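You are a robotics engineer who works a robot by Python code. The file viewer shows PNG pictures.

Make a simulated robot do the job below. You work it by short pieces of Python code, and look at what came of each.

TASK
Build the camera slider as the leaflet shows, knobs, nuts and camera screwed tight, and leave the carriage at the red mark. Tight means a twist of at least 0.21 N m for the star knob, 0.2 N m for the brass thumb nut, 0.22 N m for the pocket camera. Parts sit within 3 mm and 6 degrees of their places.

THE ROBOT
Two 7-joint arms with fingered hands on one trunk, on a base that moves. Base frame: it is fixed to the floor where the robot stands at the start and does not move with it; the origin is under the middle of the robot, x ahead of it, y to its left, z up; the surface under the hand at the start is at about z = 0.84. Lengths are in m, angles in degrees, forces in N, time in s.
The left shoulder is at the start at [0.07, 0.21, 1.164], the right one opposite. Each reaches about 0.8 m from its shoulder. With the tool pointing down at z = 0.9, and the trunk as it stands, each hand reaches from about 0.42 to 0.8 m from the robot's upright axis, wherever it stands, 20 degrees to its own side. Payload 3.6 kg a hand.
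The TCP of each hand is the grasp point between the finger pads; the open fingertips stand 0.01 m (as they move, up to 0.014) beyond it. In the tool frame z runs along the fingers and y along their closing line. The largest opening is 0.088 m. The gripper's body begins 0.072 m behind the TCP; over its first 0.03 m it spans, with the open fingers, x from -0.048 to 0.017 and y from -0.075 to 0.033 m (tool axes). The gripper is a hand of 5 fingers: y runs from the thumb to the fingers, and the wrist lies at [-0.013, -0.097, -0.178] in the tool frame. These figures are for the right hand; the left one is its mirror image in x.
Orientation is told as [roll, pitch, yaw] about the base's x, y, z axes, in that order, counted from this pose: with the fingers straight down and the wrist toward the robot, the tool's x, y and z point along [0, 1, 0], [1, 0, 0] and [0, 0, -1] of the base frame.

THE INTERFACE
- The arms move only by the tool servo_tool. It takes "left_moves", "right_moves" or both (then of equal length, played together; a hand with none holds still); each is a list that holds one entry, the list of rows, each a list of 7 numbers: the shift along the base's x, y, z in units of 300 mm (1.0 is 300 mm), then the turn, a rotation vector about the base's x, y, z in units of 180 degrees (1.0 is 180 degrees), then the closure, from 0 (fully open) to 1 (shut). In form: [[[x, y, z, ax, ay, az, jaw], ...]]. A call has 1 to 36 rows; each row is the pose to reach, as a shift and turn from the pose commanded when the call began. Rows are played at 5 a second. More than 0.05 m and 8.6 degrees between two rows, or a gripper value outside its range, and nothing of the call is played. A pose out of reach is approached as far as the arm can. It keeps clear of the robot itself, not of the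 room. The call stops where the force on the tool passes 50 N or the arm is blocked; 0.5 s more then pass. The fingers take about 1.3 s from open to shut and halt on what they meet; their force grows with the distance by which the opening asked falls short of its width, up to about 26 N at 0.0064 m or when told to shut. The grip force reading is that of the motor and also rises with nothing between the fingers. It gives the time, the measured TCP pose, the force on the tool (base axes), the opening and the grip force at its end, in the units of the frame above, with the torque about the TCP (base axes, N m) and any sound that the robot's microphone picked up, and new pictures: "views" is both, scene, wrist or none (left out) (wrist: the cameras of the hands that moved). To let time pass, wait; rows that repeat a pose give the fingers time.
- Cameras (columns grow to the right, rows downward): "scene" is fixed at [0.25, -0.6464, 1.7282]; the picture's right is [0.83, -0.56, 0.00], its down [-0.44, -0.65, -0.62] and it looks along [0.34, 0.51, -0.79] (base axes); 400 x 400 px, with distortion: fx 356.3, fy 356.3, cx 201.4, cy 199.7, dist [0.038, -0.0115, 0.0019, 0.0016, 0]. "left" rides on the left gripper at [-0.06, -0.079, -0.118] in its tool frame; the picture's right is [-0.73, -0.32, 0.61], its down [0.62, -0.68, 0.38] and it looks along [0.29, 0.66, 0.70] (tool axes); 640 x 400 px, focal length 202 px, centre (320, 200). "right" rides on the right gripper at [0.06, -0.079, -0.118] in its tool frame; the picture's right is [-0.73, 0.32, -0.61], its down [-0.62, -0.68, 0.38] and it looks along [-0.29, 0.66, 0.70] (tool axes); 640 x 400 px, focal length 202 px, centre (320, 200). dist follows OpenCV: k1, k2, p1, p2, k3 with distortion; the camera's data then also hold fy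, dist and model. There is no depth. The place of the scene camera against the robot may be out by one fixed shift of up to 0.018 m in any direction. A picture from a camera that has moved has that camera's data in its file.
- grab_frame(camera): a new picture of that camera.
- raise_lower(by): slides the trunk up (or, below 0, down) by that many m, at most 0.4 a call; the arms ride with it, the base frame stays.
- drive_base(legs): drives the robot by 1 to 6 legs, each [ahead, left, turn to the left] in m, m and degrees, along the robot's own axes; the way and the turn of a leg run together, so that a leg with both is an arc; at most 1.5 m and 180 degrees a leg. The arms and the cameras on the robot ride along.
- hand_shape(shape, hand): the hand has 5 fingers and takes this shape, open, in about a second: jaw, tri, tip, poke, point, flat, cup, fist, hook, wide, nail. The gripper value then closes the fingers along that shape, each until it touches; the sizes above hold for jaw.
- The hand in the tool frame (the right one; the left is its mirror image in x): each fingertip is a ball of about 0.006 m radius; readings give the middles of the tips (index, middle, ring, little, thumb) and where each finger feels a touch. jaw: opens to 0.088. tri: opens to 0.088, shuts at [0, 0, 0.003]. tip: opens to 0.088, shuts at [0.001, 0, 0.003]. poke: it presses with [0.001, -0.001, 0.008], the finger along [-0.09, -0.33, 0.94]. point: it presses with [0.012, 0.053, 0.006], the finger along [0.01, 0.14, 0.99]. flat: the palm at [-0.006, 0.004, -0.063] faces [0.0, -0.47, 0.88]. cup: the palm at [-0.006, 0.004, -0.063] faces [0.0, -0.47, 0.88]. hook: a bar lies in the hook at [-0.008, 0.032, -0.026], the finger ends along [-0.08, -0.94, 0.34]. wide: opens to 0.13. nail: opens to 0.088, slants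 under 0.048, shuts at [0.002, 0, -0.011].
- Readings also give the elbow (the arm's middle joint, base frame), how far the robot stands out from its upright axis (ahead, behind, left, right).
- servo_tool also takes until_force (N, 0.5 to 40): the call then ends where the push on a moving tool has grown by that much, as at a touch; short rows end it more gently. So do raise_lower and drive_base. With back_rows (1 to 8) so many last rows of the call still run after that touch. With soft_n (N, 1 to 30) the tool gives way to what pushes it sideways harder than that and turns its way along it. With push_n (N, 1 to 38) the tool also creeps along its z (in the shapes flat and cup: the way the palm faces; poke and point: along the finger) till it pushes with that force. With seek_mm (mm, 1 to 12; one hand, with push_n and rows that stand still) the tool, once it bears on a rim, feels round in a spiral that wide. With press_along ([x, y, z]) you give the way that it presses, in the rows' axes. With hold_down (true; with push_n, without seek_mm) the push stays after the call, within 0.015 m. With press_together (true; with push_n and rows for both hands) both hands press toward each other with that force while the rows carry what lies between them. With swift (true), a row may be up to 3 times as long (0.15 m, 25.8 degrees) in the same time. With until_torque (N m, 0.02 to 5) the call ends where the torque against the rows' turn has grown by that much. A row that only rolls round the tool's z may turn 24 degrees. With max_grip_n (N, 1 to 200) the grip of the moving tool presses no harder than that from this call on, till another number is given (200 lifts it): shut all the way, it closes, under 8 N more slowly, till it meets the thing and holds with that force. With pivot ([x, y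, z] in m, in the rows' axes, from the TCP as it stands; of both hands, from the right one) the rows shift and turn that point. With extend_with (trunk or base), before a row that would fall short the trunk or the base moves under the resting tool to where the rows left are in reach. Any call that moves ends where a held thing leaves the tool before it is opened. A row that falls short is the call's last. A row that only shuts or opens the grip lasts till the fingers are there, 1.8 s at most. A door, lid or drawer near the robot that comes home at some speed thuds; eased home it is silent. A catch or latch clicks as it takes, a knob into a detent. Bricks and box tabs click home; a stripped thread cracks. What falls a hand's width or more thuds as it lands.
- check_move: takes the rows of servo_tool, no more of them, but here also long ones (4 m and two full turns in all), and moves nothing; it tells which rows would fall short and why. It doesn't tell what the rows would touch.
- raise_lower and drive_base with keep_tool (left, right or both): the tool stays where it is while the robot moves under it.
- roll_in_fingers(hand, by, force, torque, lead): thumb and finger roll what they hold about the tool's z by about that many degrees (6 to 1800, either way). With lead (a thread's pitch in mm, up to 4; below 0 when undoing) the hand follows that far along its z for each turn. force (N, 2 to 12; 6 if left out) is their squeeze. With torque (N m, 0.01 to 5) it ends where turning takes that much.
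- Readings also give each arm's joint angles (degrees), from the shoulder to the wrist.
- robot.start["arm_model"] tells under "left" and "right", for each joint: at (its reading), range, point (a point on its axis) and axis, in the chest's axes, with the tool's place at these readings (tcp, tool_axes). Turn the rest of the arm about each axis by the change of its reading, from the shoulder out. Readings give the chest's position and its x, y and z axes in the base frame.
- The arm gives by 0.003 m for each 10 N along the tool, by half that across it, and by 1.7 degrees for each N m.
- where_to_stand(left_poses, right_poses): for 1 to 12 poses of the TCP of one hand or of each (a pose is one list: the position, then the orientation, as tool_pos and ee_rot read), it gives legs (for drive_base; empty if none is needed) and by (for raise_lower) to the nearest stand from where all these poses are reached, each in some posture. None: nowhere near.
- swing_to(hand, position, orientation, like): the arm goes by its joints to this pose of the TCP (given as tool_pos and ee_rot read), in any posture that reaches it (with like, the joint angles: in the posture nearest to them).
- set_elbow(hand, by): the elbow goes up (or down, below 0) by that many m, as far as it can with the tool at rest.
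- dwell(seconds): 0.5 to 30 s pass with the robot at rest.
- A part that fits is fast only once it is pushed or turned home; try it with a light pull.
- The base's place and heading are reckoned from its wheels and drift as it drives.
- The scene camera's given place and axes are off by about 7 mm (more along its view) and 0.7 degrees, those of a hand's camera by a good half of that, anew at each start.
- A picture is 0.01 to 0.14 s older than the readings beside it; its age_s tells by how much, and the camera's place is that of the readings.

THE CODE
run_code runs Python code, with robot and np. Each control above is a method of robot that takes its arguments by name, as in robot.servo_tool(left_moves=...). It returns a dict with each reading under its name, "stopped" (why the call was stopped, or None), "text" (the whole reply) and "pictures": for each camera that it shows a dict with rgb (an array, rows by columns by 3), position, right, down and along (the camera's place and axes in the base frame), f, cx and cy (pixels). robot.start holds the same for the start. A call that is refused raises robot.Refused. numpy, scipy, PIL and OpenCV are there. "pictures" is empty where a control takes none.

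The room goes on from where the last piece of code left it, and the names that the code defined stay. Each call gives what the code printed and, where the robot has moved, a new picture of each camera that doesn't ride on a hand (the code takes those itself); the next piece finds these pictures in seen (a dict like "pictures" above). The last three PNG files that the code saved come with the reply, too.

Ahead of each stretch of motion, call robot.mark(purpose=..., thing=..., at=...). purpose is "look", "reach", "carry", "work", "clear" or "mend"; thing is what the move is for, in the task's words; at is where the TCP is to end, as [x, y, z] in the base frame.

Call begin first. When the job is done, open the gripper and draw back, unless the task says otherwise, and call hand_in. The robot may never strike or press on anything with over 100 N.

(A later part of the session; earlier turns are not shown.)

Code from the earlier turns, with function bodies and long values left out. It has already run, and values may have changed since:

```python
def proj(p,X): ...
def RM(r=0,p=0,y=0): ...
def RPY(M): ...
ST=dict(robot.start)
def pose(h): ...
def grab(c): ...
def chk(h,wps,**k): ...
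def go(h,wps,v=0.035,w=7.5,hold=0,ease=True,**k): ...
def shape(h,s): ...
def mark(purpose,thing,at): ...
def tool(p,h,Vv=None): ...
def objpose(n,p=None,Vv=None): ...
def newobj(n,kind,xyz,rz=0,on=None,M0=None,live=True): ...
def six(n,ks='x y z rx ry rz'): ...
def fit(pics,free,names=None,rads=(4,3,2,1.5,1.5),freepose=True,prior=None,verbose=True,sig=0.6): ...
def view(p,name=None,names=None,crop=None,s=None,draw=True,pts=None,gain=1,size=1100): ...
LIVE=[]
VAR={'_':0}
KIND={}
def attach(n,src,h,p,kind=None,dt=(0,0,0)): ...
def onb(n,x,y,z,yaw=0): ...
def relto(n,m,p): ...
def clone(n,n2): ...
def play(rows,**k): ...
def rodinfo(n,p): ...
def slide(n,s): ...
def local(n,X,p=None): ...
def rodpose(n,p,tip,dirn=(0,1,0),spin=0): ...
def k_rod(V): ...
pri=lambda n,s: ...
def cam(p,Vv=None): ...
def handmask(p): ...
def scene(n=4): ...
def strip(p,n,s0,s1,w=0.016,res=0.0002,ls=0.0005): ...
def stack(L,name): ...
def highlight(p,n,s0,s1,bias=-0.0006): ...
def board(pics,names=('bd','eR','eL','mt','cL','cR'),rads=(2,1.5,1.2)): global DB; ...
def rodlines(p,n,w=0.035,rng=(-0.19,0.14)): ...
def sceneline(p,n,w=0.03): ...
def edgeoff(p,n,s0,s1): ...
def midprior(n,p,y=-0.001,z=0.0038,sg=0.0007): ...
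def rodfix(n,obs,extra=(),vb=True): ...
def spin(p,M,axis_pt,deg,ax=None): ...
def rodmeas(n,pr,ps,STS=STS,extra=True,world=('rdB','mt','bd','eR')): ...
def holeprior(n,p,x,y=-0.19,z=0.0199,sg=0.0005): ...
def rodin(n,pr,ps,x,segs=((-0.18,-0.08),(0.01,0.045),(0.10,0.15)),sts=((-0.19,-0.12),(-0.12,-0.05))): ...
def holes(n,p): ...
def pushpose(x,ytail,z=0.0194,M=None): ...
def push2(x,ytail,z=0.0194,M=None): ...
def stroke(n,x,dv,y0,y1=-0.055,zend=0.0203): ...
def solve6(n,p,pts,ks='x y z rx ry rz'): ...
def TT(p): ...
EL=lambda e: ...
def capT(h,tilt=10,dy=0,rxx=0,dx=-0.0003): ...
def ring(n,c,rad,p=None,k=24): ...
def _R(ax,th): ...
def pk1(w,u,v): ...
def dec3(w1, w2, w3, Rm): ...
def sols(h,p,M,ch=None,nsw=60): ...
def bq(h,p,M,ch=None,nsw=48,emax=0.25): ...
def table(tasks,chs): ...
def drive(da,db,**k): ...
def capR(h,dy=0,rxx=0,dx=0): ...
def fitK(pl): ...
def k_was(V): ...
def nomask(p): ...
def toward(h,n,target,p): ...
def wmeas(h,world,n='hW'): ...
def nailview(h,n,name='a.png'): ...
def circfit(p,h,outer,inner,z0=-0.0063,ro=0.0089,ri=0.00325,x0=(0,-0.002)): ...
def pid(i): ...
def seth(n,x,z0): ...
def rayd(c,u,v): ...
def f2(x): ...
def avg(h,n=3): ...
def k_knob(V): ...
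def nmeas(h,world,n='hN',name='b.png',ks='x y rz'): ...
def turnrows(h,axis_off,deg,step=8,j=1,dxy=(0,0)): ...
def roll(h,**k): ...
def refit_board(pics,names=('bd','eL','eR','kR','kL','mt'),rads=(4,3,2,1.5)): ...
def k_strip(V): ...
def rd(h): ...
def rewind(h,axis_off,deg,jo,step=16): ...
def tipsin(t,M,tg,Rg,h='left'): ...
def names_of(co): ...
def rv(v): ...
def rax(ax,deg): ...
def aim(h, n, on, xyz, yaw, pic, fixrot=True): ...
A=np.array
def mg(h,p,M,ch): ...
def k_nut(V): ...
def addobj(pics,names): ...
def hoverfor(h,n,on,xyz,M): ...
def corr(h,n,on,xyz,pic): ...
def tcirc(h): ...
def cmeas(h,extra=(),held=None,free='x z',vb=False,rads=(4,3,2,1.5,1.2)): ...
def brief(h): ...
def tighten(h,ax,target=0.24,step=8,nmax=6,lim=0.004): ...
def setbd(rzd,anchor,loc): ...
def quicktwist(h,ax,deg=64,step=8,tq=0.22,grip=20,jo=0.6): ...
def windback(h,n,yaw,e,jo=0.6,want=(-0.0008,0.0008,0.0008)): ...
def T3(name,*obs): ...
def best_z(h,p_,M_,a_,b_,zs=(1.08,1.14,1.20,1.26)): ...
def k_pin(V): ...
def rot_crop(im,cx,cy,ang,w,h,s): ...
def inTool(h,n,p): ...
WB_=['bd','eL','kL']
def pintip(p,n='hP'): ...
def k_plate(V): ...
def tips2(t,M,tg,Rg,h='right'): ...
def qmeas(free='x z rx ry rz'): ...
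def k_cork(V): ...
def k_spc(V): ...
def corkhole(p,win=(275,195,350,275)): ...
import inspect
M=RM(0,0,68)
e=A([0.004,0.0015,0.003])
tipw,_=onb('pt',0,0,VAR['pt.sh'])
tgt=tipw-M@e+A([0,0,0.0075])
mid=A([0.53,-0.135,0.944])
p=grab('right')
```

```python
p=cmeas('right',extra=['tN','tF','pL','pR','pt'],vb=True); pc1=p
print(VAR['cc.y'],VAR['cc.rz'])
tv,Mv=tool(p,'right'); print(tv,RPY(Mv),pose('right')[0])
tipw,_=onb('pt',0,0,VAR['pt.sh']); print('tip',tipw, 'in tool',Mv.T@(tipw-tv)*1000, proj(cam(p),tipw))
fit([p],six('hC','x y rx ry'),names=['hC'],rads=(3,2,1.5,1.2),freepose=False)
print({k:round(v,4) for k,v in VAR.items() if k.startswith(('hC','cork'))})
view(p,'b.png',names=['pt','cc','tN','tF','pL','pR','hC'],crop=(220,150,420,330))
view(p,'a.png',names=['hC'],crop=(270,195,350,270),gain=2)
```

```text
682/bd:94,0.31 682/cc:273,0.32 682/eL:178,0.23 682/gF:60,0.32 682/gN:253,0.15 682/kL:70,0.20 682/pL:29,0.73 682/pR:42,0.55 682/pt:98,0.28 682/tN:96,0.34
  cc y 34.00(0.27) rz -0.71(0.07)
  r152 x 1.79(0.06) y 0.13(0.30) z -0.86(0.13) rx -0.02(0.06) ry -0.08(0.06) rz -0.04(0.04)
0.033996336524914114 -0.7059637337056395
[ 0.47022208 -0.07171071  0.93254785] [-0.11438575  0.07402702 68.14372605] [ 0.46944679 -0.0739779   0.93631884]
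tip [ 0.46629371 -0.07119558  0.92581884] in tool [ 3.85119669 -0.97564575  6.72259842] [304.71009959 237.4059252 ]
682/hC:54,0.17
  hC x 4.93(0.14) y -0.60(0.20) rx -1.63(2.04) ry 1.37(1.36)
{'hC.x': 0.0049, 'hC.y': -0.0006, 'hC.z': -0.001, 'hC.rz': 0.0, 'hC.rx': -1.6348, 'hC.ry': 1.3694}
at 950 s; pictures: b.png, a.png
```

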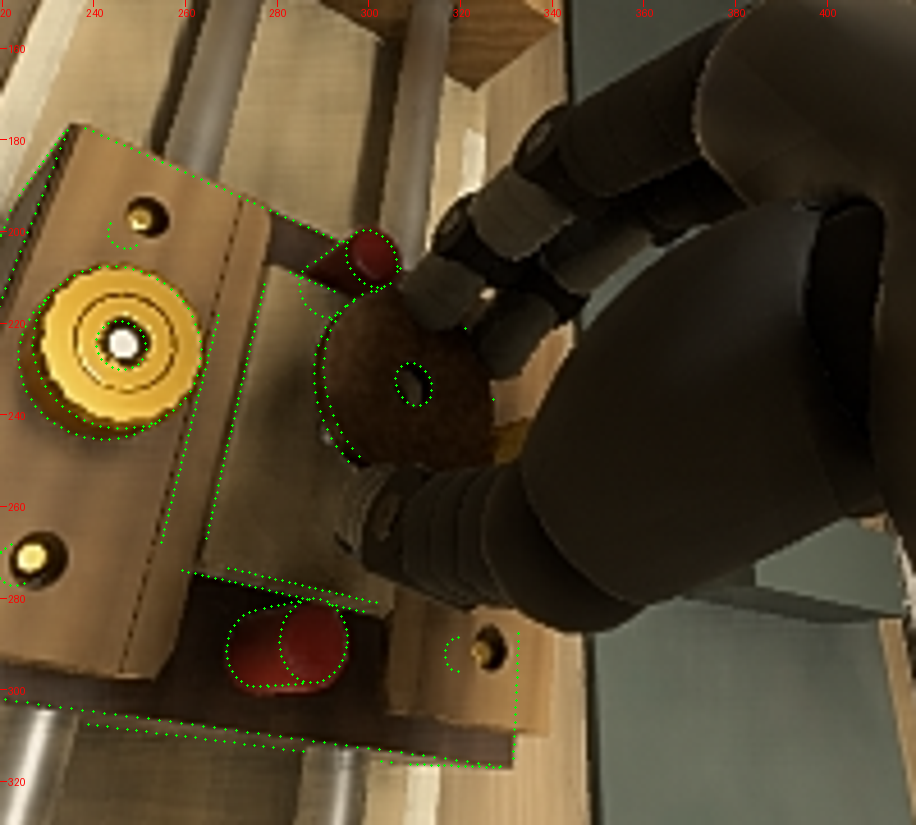

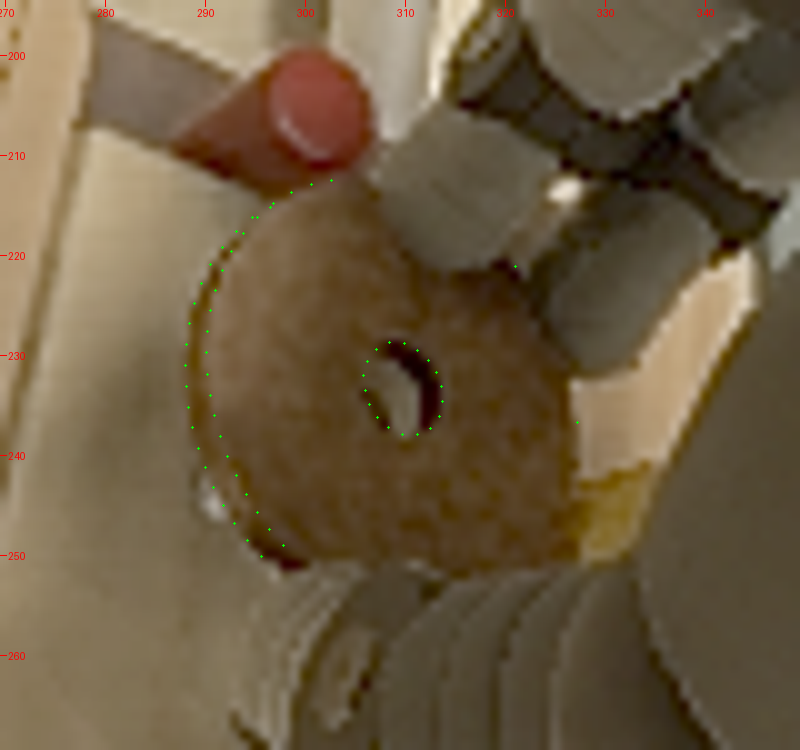

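```python
p0,M0=pose('right')
d=Mv@A([0.0,-0.0018,0.0018])
r=go('right',[(p0+d,M0,1)],quiet=True); brief('right')
p=cmeas('right',extra=['tN','tF','pL','pR','pt']); pc2=p
tv,Mv=tool(p,'right'); print(tv,RPY(Mv),pose('right')[0])
tipw,_=onb('pt',0,0,VAR['pt.sh']); print('tip',tipw, 'in tool',Mv.T@(tipw-tv)*1000, proj(cam(p),tipw))
fit([p],six('hC','x y rx ry'),names=['hC'],rads=(3,2,1.5,1.2),freepose=False)
view(p,'a.png',names=['hC'],crop=(285,210,335,260),gain=2.2,draw=False)
```

```text
yaw 68.3 Tz 0.03 F [-0.6, -0.4, 0.1] ff 0.6 touch [[6.4, 15.1, 3.6], None, [0.3, -13.3, 2.6]] tips [[6.8, 17.4, 3.8], [-9.0, 17.4, 3.1], [-0.2, -20.0, 4.1]]
[ 0.46962582 -0.07385568  0.93116127] [-0.05368902  0.02414035 68.09136811] [ 0.46877916 -0.07565201  0.93452117]
tip [ 0.46629662 -0.07119706  0.92581884] in tool [4.08577346 1.22664988 5.33808795] [306.64186263 234.35308956]
685/hC:54,0.25
  hC x 5.01(0.16) y -0.60(0.20) rx -3.97(2.31) ry 0.77(1.39)
at 951 s; pictures: scene, a.png
```

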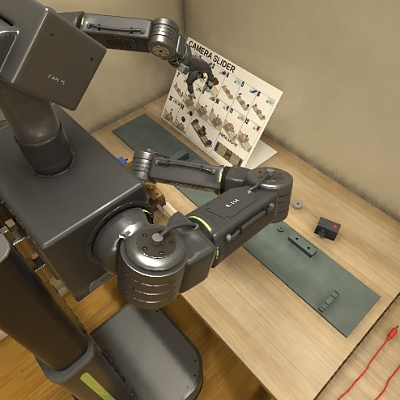

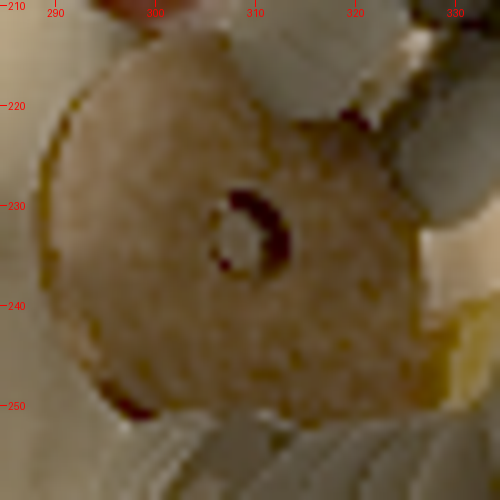

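```python
p0,M0=pose('right')
mark('carry','cork disc',p0-A([0,0,0.007]))
rows=[(p0-A([0,0,0.00175*i]),M0,1) for i in range(1,5)]
r=play({'right':rows},quiet=True); brief('right')
p=cmeas('right',extra=['tN','tF','pL','pR','pt']); pc3=p
tv,Mv=tool(p,'right'); print(tv,RPY(Mv),pose('right')[0])
tipw,_=onb('pt',0,0,VAR['pt.sh']); print('tip',tipw, 'in tool',Mv.T@(tipw-tv)*1000, proj(cam(p),tipw))
view(p,'a.png',names=['hC'],crop=(275,200,345,270),gain=2.2,draw=False)
```

```text
yaw 68.3 Tz 0.04 F [1.4, -0.4, -0.7] ff 1.3 touch [[7.1, 14.8, 4.0], None, [1.2, -14.1, 2.8]] tips [[6.8, 17.4, 3.8], [-9.0, 17.4, 3.1], [-0.2, -20.0, 4.1]]
[ 0.47062579 -0.07475044  0.92611089] [-0.14243105  0.04862152 68.09098465] [ 0.46877916 -0.07565201  0.92752117]
tip [ 0.46628433 -0.07149236  0.92581883] in tool [5.24432083 1.40307682 0.2778347 ] [309.52825901 231.37386076]
at 952 s; pictures: scene, a.png
```

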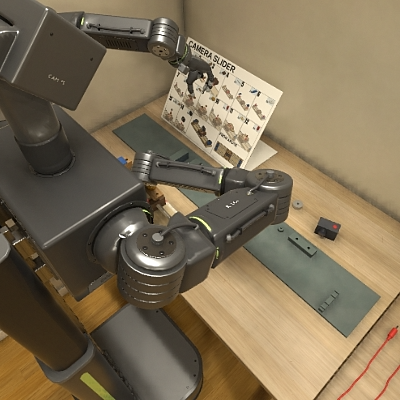

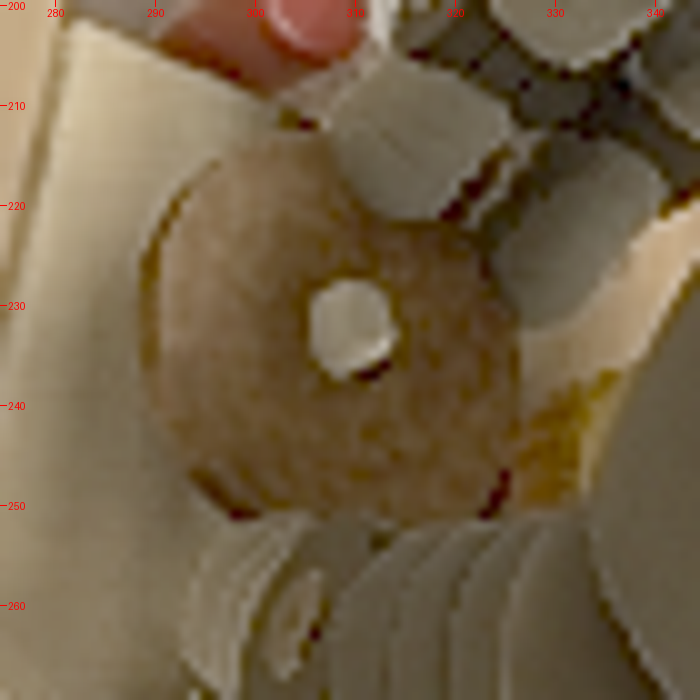

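```python
p0,M0=pose('right')
pl=p0+A([-0.0008,0.0006,-0.004])
r=play({'right':[(p0+(pl-p0)/2,M0,1),(pl,M0,1)]},quiet=True)
mark('clear','cork disc',pl+A([0,0,0.02]))
r=play({'right':[(pl,M0,0.6),(pl,M0,0.6)]},quiet=True); brief('right')
p=avg('right'); pc4=p
view(p,'a.png',names=['hC'],crop=(250,180,370,300),gain=2.0,draw=False)
```

```text
yaw 68.2 Tz 0.03 F [-0.3, 0.4, 0.6] ff 0.1 touch [[6.5, 15.3, 3.5], None, [0.7, -14.1, 3.5]] tips [[6.9, 23.5, 3.8], [-7.7, 23.2, 2.3], [-0.1, -23.4, 3.2]]
at 954 s; pictures: scene, a.png
```

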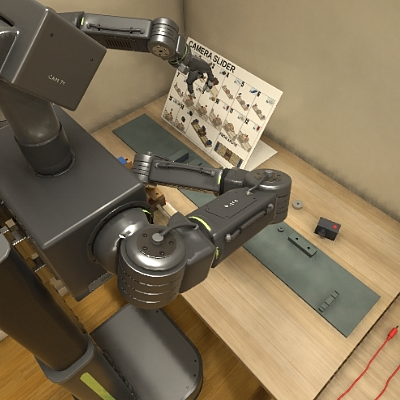

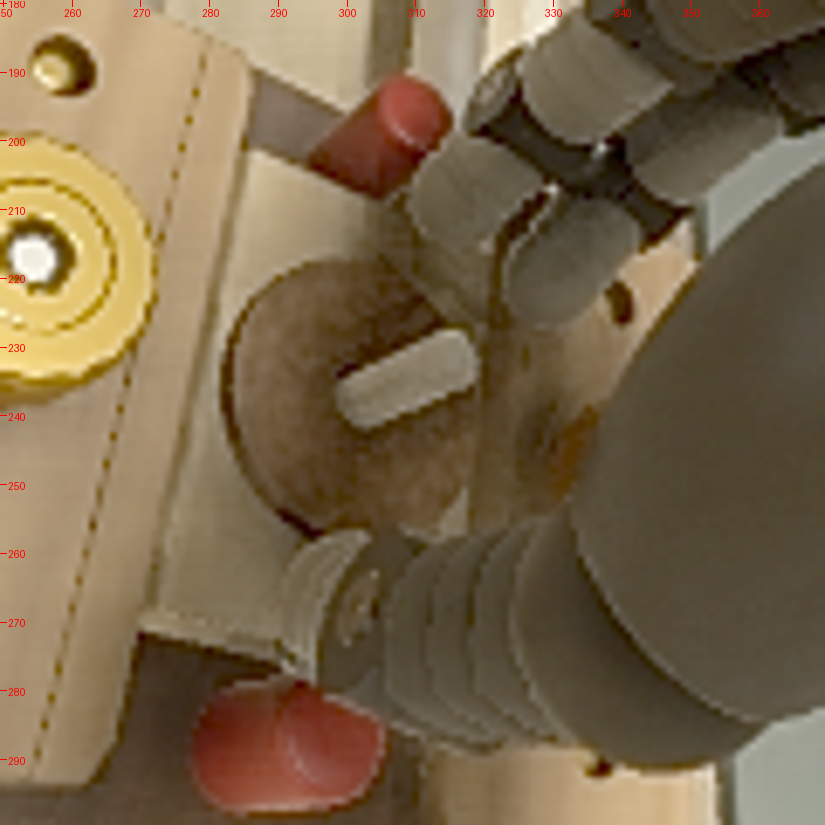

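```python
if 'hC' in LIVE: LIVE.remove('hC')
newobj('ck','cork',A([0,0,0.0025]),0,on='pt')
p=pc4; addobj([p],['ck'])
if 'hC' in p['objs']: p['objs'].remove('hC')
fit([p],['cc.y','cc.rz'],names=WB_+['cc','gN','gF','tN','tF','pL','pR','pt'],rads=(4,3,2,1.5,1.2),verbose=2)
fit([p],['ck.z','pt.x','pt.y','pt.sh'],names=['ck','pt'],rads=(3,2,1.5,1.2),freepose=False)
view(p,'a.png',names=['ck','pt','pL','pR'],crop=(250,180,370,300),gain=2.0)
print({k:round(v,4) for k,v in VAR.items() if k.startswith(('sp','ck'))})
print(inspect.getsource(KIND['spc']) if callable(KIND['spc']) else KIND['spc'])
sp,_=objpose('sp0'); print(sp)
for y in (20,35,50): print(y, bq('right',sp+A([0,0,0.0]),RM(0,0,y)), bq('right',sp+A([0,0,0.03]),RM(0,0,y)))
```

```text
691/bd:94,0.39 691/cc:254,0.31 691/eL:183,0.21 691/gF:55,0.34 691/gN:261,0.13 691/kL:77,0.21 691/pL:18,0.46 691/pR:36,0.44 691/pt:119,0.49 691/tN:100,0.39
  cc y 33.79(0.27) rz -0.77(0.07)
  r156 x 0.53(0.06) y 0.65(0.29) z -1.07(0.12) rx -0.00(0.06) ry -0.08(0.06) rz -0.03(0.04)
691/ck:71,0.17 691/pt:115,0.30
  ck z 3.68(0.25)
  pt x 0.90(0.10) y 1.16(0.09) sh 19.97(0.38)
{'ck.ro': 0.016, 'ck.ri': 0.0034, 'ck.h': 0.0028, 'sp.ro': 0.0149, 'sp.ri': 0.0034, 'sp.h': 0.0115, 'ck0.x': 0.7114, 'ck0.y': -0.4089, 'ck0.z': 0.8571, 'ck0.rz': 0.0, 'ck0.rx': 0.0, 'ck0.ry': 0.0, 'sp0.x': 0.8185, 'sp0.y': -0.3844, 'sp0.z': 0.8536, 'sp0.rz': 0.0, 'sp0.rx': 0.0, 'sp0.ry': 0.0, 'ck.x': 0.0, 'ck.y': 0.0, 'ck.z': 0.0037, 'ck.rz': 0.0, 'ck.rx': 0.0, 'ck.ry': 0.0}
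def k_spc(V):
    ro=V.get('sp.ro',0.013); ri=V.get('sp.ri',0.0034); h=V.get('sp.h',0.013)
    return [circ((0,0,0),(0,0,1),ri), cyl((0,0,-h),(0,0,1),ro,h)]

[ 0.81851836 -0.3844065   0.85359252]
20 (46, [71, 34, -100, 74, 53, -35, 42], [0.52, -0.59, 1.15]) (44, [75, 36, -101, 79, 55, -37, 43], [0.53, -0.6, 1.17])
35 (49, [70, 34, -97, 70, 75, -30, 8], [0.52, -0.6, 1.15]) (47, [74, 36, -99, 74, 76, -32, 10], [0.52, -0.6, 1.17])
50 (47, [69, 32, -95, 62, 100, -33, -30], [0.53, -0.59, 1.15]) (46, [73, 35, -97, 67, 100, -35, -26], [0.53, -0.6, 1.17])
at 954 s; pictures: a.png
```

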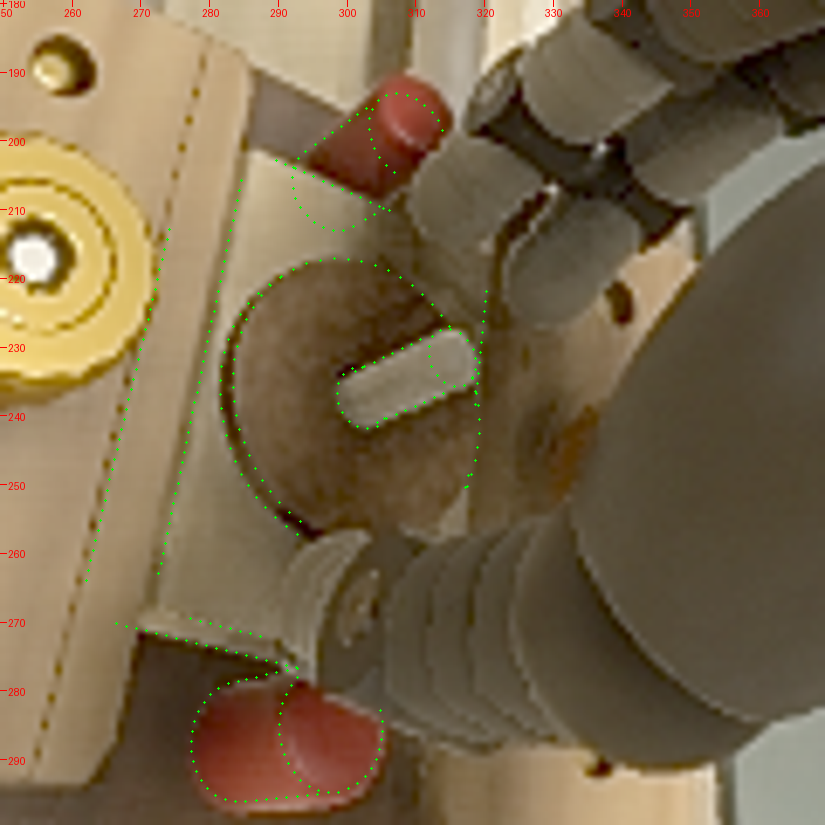

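```python
p0,M0=pose('right')
r=go('right',[(p0+A([0,0,0.012]),M0,0.6),(p0+A([0.012,-0.012,0.04]),RM(0,0,65),0.5)],quiet=True)
p=cmeas('right',extra=['tN','tF','pR','pt','ck'],vb=True); pc5=p
view(p,'a.png',names=['ck','pt','pL','pR','tN','tF'],crop=(210,170,350,310),gain=1.6)
view(p,'b.png',names=['ck','pt','pL','pR','tN','tF'],crop=(210,170,350,310),gain=1.6,draw=False)
```

```text
694/bd:109,0.36 694/cc:269,0.30 694/ck:89,0.21 694/eL:174,0.25 694/gF:95,0.20 694/gN:229,0.24 694/kL:72,0.15 694/pR:39,0.45 694/pt:127,0.29 694/tF:63,0.26 694/tN:83,0.37
  cc y 34.21(0.26) rz -0.74(0.07)
  r157 x 1.55(0.09) y 0.46(0.31) z -1.63(0.14) rx 0.02(0.07) ry -0.04(0.06) rz -0.03(0.04)
at 955 s; pictures: scene, a.png, b.png
```

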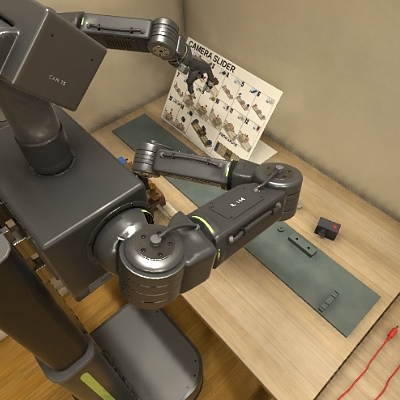

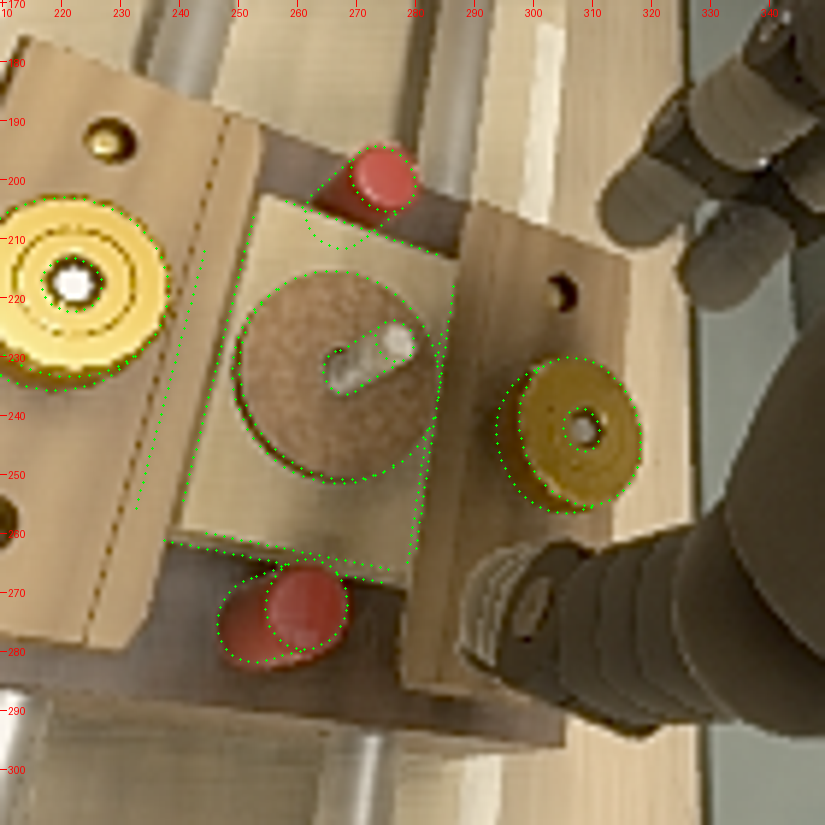

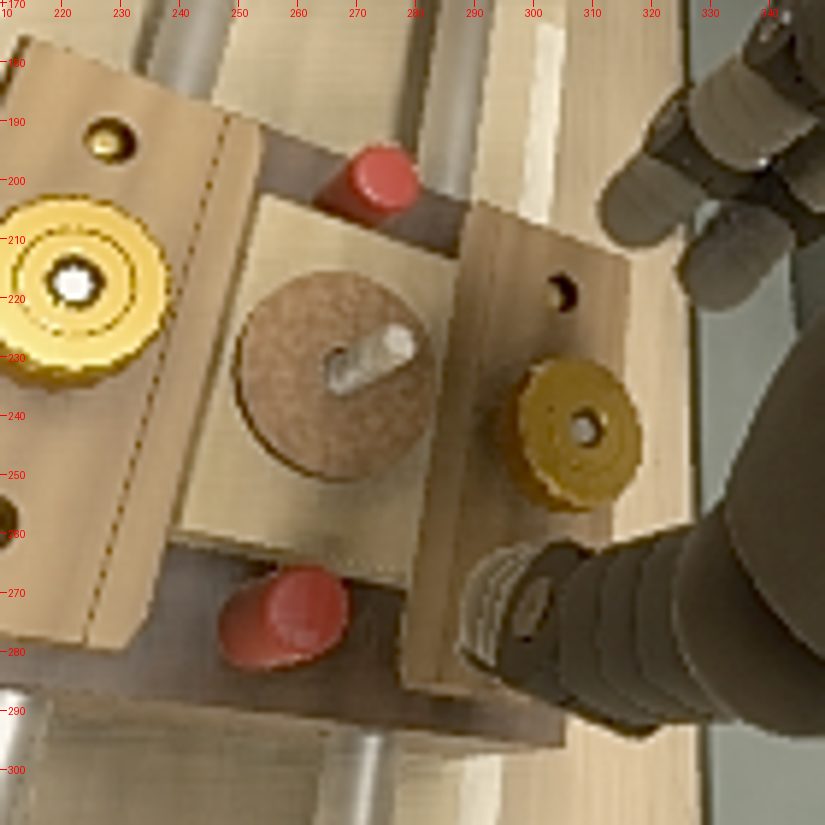

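```python
sp,_=objpose('sp0'); M=RM(0,0,45)
mark('reach','grey spacer',sp)
shape('right','tip')
hv=sp+A([0,0,0.022])
r=go('right',[(A([0.62,-0.21,0.96]),RM(0,0,55),0.2),(sp+A([-0.02,0.02,0.05]),M,0.45),(hv,M,0.45)],v=0.045,quiet=True,max_grip_n=4); brief('right')
p=avg('right'); ps1=p; addobj([p],['sp0'])
view(p,'a.png',names=['sp0'],crop=(230,170,370,310),gain=1.2)
view(p,'b.png',draw=False)
```

```text
yaw 45.1 Tz -0.01 F [-0.3, -0.5, 0.0] ff 0.0 touch [[6.5, 15.3, 3.5], None, [0.7, -14.1, 3.5]] tips [[-0.1, 30.4, 2.8], [-8.1, -3.0, -39.8], [0.1, -30.8, 3.3]]
at 959 s; pictures: scene, a.png, b.png
```

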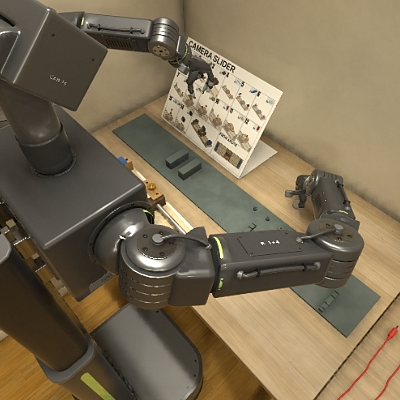

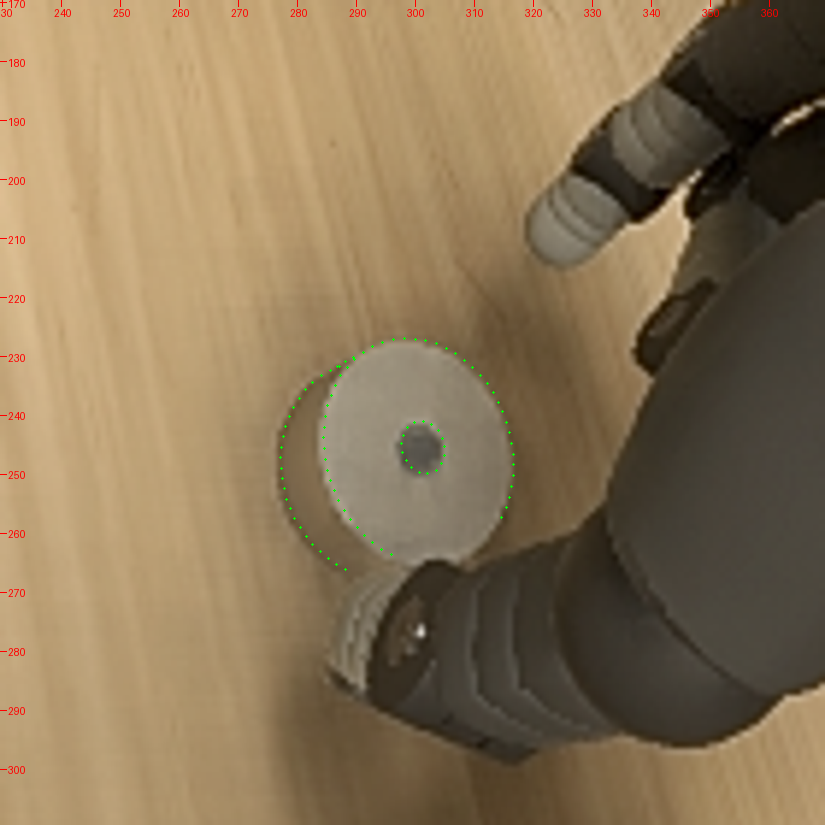

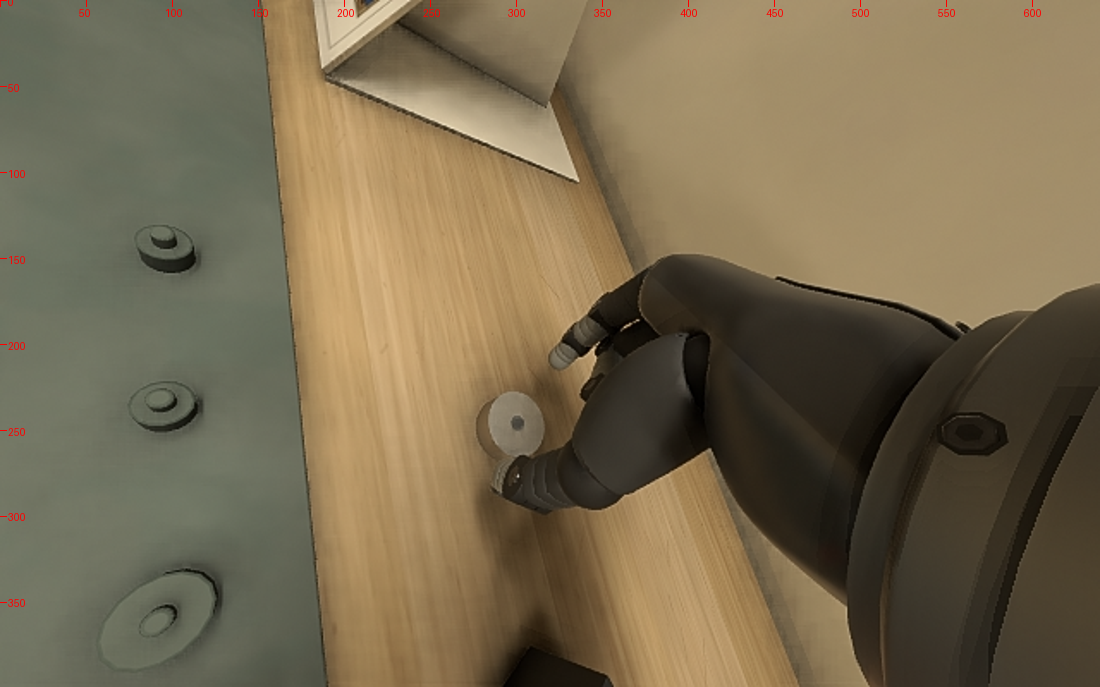

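```python
fit([p],['sp0.x','sp0.y','sp.ro','sp.h'],names=['sp0'],rads=(3,2,1.5,1.2),freepose=False)
e,Mv=inTool('right','sp0',p); print(tool(p,'right')[0],pose('right')[0])
view(p,'a.png',names=['sp0'],crop=(260,210,340,290),gain=1.2)
```

```text
697/sp0:83,0.10
  sp0 x 817.85(0.14) y -384.71(0.13)
  sp ro 14.90(0.13) h 11.76(0.44)
sp0 in tool [-1.1 -2.2 17.9]
[ 0.81866136 -0.38245111  0.87149337] [ 0.81851836 -0.3844065   0.87559252]
at 959 s; pictures: a.png
```

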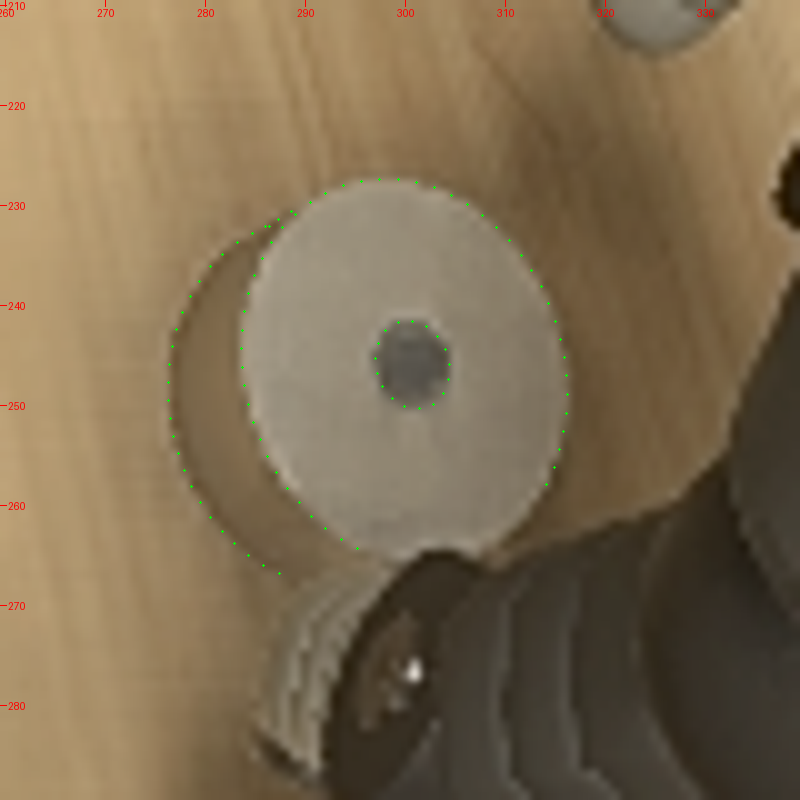

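```python
p0,M0=pose('right')
pg=p0+Mv@(e-A([0.0,0,-0.0005]))
r=go('right',[(pg+A([0,0,0.008]),M0,0.47),(pg,M0,0.55)],v=0.012,quiet=True); brief('right')
p=avg('right'); ps2=p; addobj([p],['sp0'])
fit([p],['sp0.x','sp0.y'],names=['sp0'],rads=(3,2,1.5,1.2),freepose=False)
e,Mv=inTool('right','sp0',p); print(tool(p,'right')[0],pose('right')[0])
view(p,'a.png',names=['sp0'],crop=(270,190,360,280),gain=1.3)
```

```text
yaw 45.1 Tz 0.03 F [0.3, 0.1, 0.2] ff 0.0 touch [[6.5, 15.3, 3.5], None, [0.7, -14.1, 3.5]] tips [[-0.7, 23.4, 3.6], [-7.1, -2.8, -40.4], [0.1, -24.6, 1.9]]
700/sp0:67,0.11
  sp0 x 818.05(0.10) y -384.83(0.12)
sp0 in tool [-1.  -0.4  2. ]
[ 0.81762218 -0.38385177  0.85559751] [ 0.81771108 -0.3866616   0.85719167]
at 960 s; pictures: scene, a.png
```

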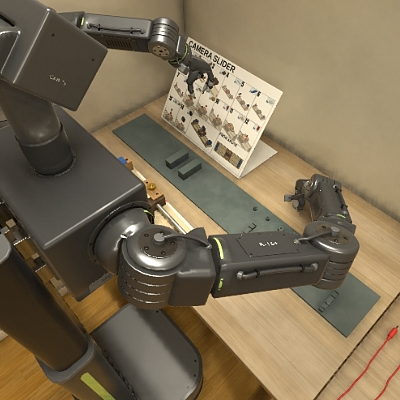

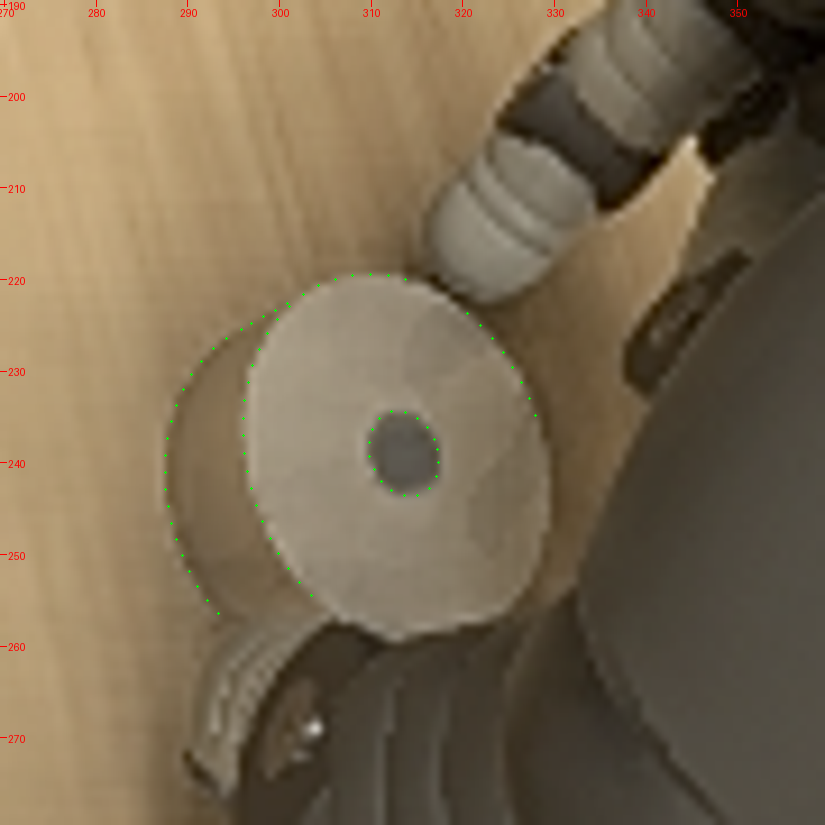

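```python
p0,M0=pose('right')
pg=p0+Mv@(e-A([-0.0002,-0.0004,-0.0008]))
r=play({'right':[(pg,M0,0.55),(pg,M0,0.55)]},quiet=True); brief('right')
p=avg('right'); addobj([p],['sp0'])
fit([p],['sp0.x','sp0.y'],names=['sp0'],rads=(3,2,1.5,1.2),freepose=False)
e,Mv=inTool('right','sp0',p); print(tool(p,'right')[0],pose('right')[0])
if e[2]<0.0004 and abs(e[0]+0.0002)<0.0011:
    r=play({'right':[(pg,M0,1)]},max_grip_n=3,quiet=True); brief('right')
    p=avg('right'); addobj([p],['sp0'])
    fit([p],['sp0.x','sp0.y'],names=['sp0'],rads=(3,2,1.5,1.2),freepose=False)
    e,Mv=inTool('right','sp0',p)
ps3=p
view(p,'a.png',names=['sp0'],crop=(270,190,360,280),gain=1.3)
```

```text
yaw 45.1 Tz 0.0 F [-0.2, -0.1, -0.6] ff 0.1 touch [[6.5, 15.3, 3.5], None, [0.7, -14.1, 3.5]] tips [[0.0, 26.4, 2.9], [-7.1, -2.9, -38.9], [-0.2, -25.9, 1.9]]
703/sp0:76,0.15
  sp0 x 818.77(0.10) y -385.29(0.11)
sp0 in tool [ 0.  -0.   0.5]
[ 0.81881214 -0.38531305  0.85413714] [ 0.81827298 -0.38721263  0.85438792]
at 961 s; pictures: scene, a.png
```

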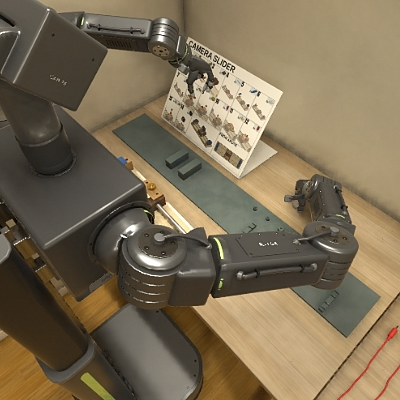

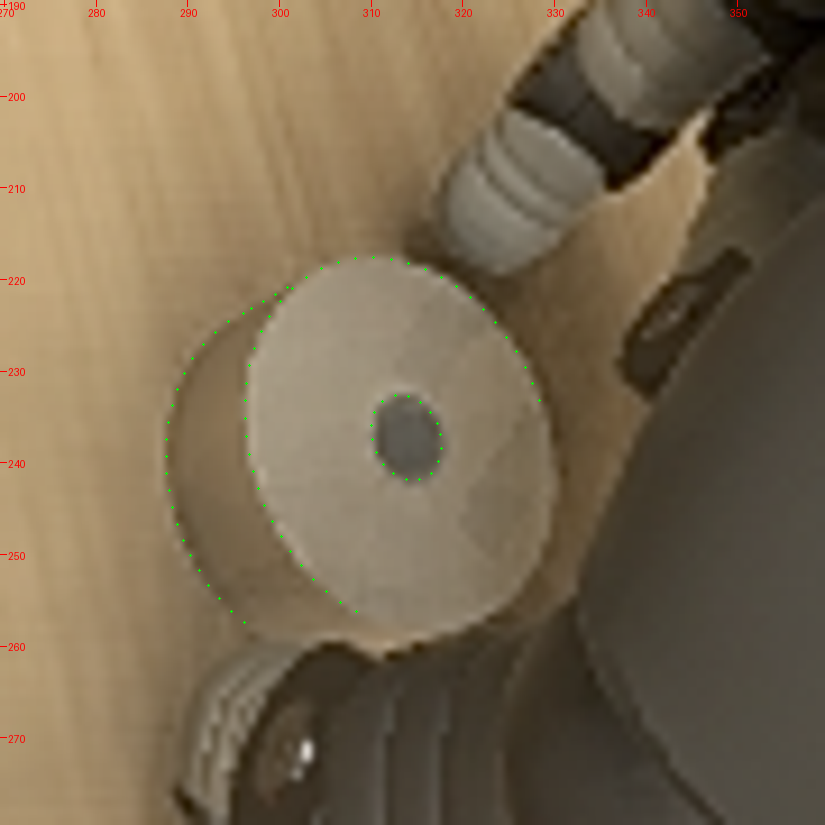

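```python
p0,M0=pose('right')
pg=p0+A([0,0,-0.0023])
r=play({'right':[(pg,M0,0.55),(pg,M0,0.55),(pg,M0,1)]},max_grip_n=3,quiet=True); brief('right')
p=avg('right'); addobj([p],['sp0'])
fit([p],['sp0.x','sp0.y'],names=['sp0'],rads=(3,2,1.5,1.2),freepose=False)
e,Mv=inTool('right','sp0',p)
ps3=p
view(p,'a.png',names=['sp0'],crop=(270,190,360,280),gain=1.3)
```

```text
yaw 45.1 Tz -0.01 F [0.4, -0.2, 0.7] ff 3.0 touch [[0.0, 13.6, 3.5], None, [-0.1, -14.2, 2.3]] tips [[0.6, 17.9, 2.9], [-6.5, -3.4, -44.5], [0.8, -19.1, 2.2]]
706/sp0:59,0.09
  sp0 x 817.87(0.10) y -385.41(0.11)
sp0 in tool [ 0.2 -0.3 -2.7]
at 963 s; pictures: scene, a.png
```

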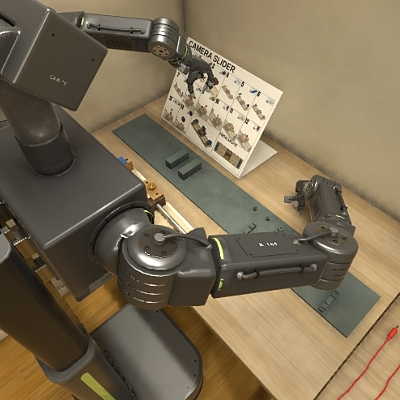

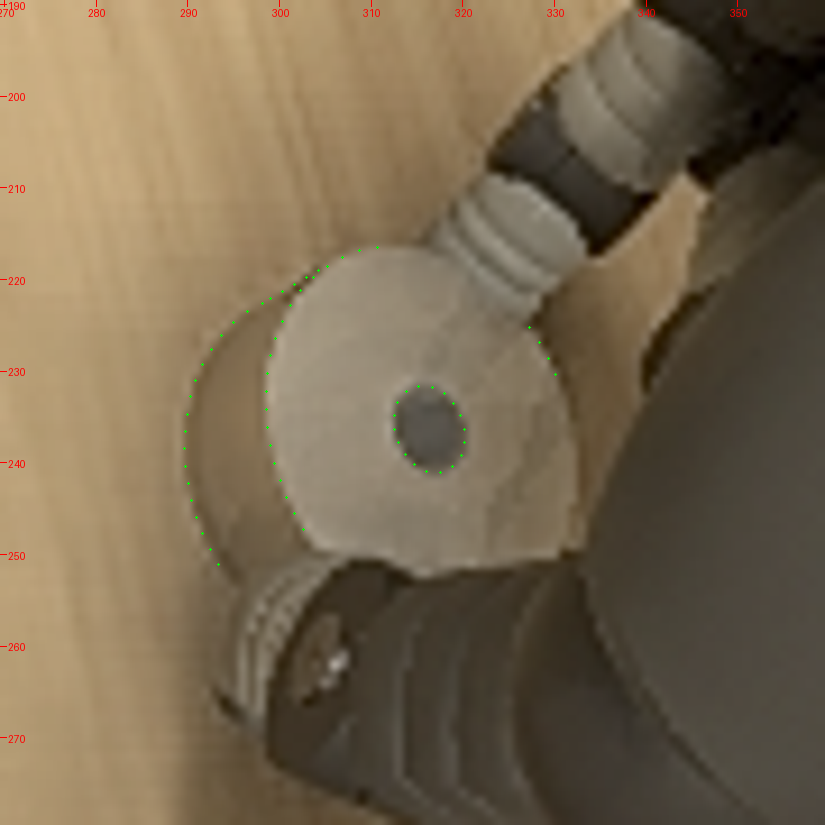

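```python
attach('hS','sp0','right',ps3)
p0,M0=pose('right')
tipw,_=onb('pt',0,0,VAR['pt.sh'])
mark('carry','grey spacer',tipw+A([0,0,-0.006]))
r=go('right',[(p0+A([0,0,0.01]),M0,1),(p0+A([-0.06,0.05,0.045]),RM(0,0,48),1)],v=0.025,quiet=True); brief('right')
p=avg('right'); ps4=p
fit([p],six('hS','x y rx ry'),names=['hS'],rads=(3,2,1.5,1.2),freepose=False)
view(p,'a.png',names=['hS'],crop=(270,190,360,280),gain=1.3)
```

```text
yaw 48.2 Tz -0.01 F [-0.3, 0.6, 0.5] ff 2.9 touch [[0.8, 13.4, 3.1], None, [-0.4, -14.2, 2.3]] tips [[0.6, 17.9, 2.9], [-6.5, -3.4, -44.5], [0.8, -19.1, 2.2]]
709/hS:58,0.08
  hS x 0.20(0.11) y -0.32(0.13) rx -1.12(1.40) ry 0.20(0.80)
at 964 s; pictures: scene, a.png
```

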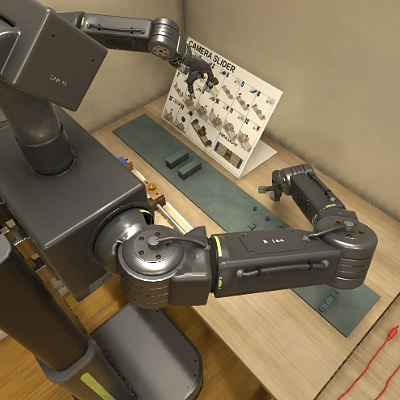

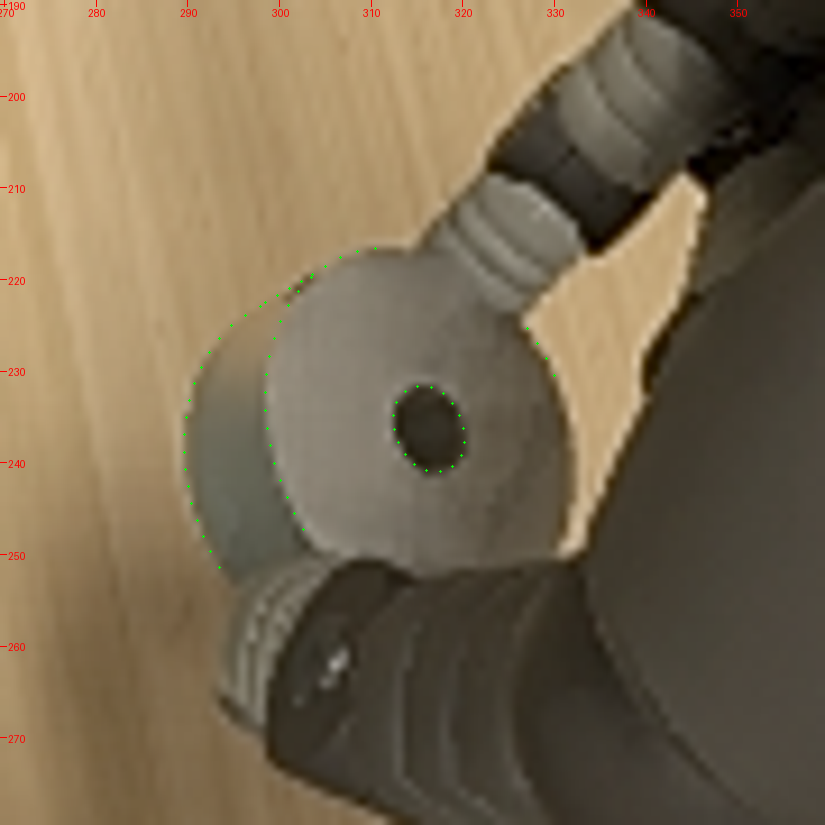

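```python
M=RM(0,0,62)
hv=hoverfor('right','hS','pt',(0,0,VAR['pt.sh']+VAR['sp.h']+0.008),M)+A([-0.0005,-0.002,0])
r=go('right',[(A([0.56,-0.165,0.952]),RM(0,0,58),1),(hv+A([0.005,-0.005,0.004]),M,1),(hv,M,1)],v=0.04,quiet=True); brief('right')
p=cmeas('right',extra=['tN','tF','pR','pL','pt','ck'],vb=True); ps5=p
fit([p],six('hS','x y rx ry'),names=['hS'],rads=(3,2,1.5,1.2),freepose=False)
relto('hS','pt',p)
view(p,'a.png',names=['hS','pt','ck','pL','pR','tN'],crop=(240,180,360,300),gain=1.5)
```

```text
yaw 62.2 Tz -0.03 F [0.0, -0.5, -0.5] ff 3.6 touch [[0.9, 13.4, 2.9], None, [0.0, -13.8, 2.2]] tips [[0.6, 17.9, 2.9], [-6.9, -3.2, -44.8], [-0.5, -19.4, 1.5]]
712/bd:103,0.21 712/cc:230,0.29 712/ck:72,0.28 712/eL:182,0.18 712/gF:61,0.16 712/gN:261,0.18 712/kL:76,0.19 712/pL:28,0.68 712/pR:42,0.42 712/pt:103,0.27 712/tN:92,0.41
  cc y 33.79(0.26) rz -0.63(0.07)
  r163 x 1.42(0.07) y 0.66(0.29) z -0.98(0.12) rx 0.06(0.07) ry -0.06(0.06) rz -0.03(0.04)
712/hS:59,0.13
  hS x 0.08(0.11) y -0.44(0.15) rx -0.08(1.22) ry 0.63(0.93)
hS in pt [ 2.46 -1.17 37.98] [ -0.29   0.29 -69.11]
at 968 s; pictures: scene, a.png
```

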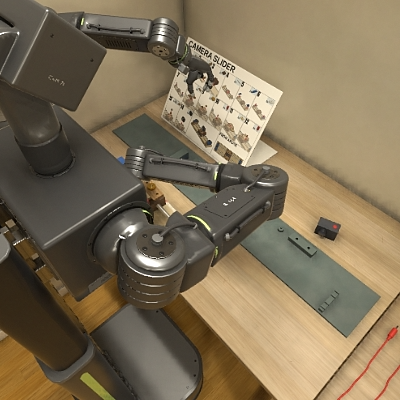

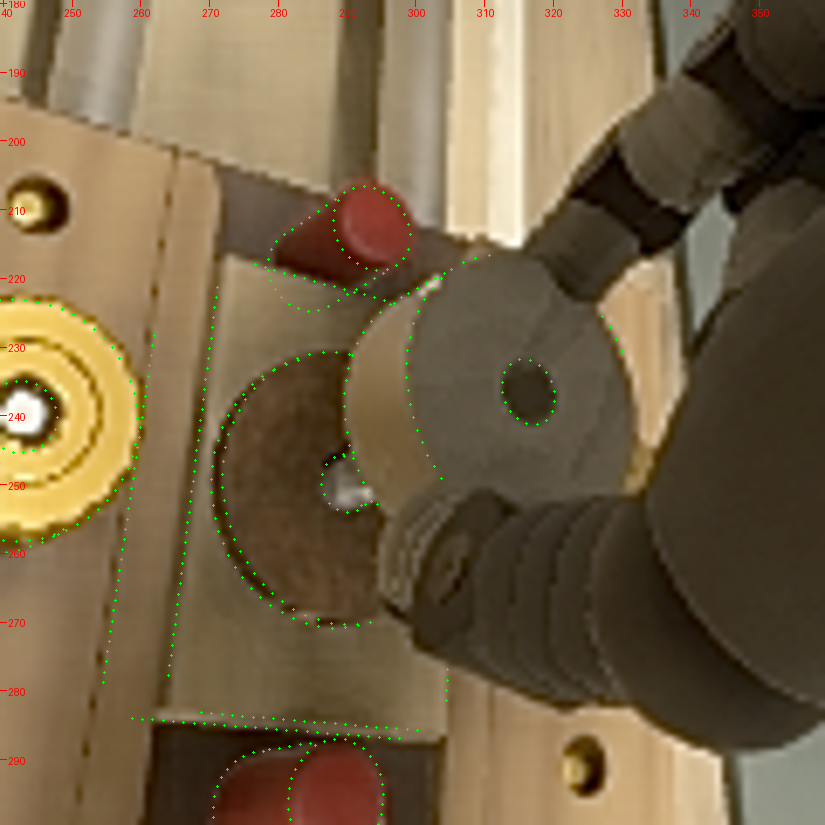

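```python
pn,M0=corr('right','hS','pt',(0,0,VAR['pt.sh']+VAR['sp.h']+0.001),p)
r=go('right',[(pn,M0,1)],v=0.004,quiet=True); brief('right')
p=cmeas('right',extra=['tN','tF','pR','pL','pt','ck']); ps6=p
fit([p],six('hS','x y rx ry'),names=['hS'],rads=(3,2,1.5,1.2),freepose=False)
relto('hS','pt',p)
view(p,'a.png',names=['hS','pt','ck','pL','pR','tN'],crop=(240,180,360,300),gain=1.5)
```

```text
yaw 62.2 Tz 0.0 F [-0.4, 0.0, -0.6] ff 2.8 touch [[0.0, 13.8, 3.0], None, [0.9, -14.3, 1.8]] tips [[0.6, 17.9, 2.9], [-6.9, -3.2, -44.8], [-0.5, -18.7, 1.7]]
715/hS:59,0.16
  hS x -0.04(0.10) y -0.41(0.15) rx 1.22(1.22) ry 2.25(1.01)
hS in pt [-1.57 -0.03 32.84] [  0.98   1.91 -68.97]
at 969 s; pictures: scene, a.png
```

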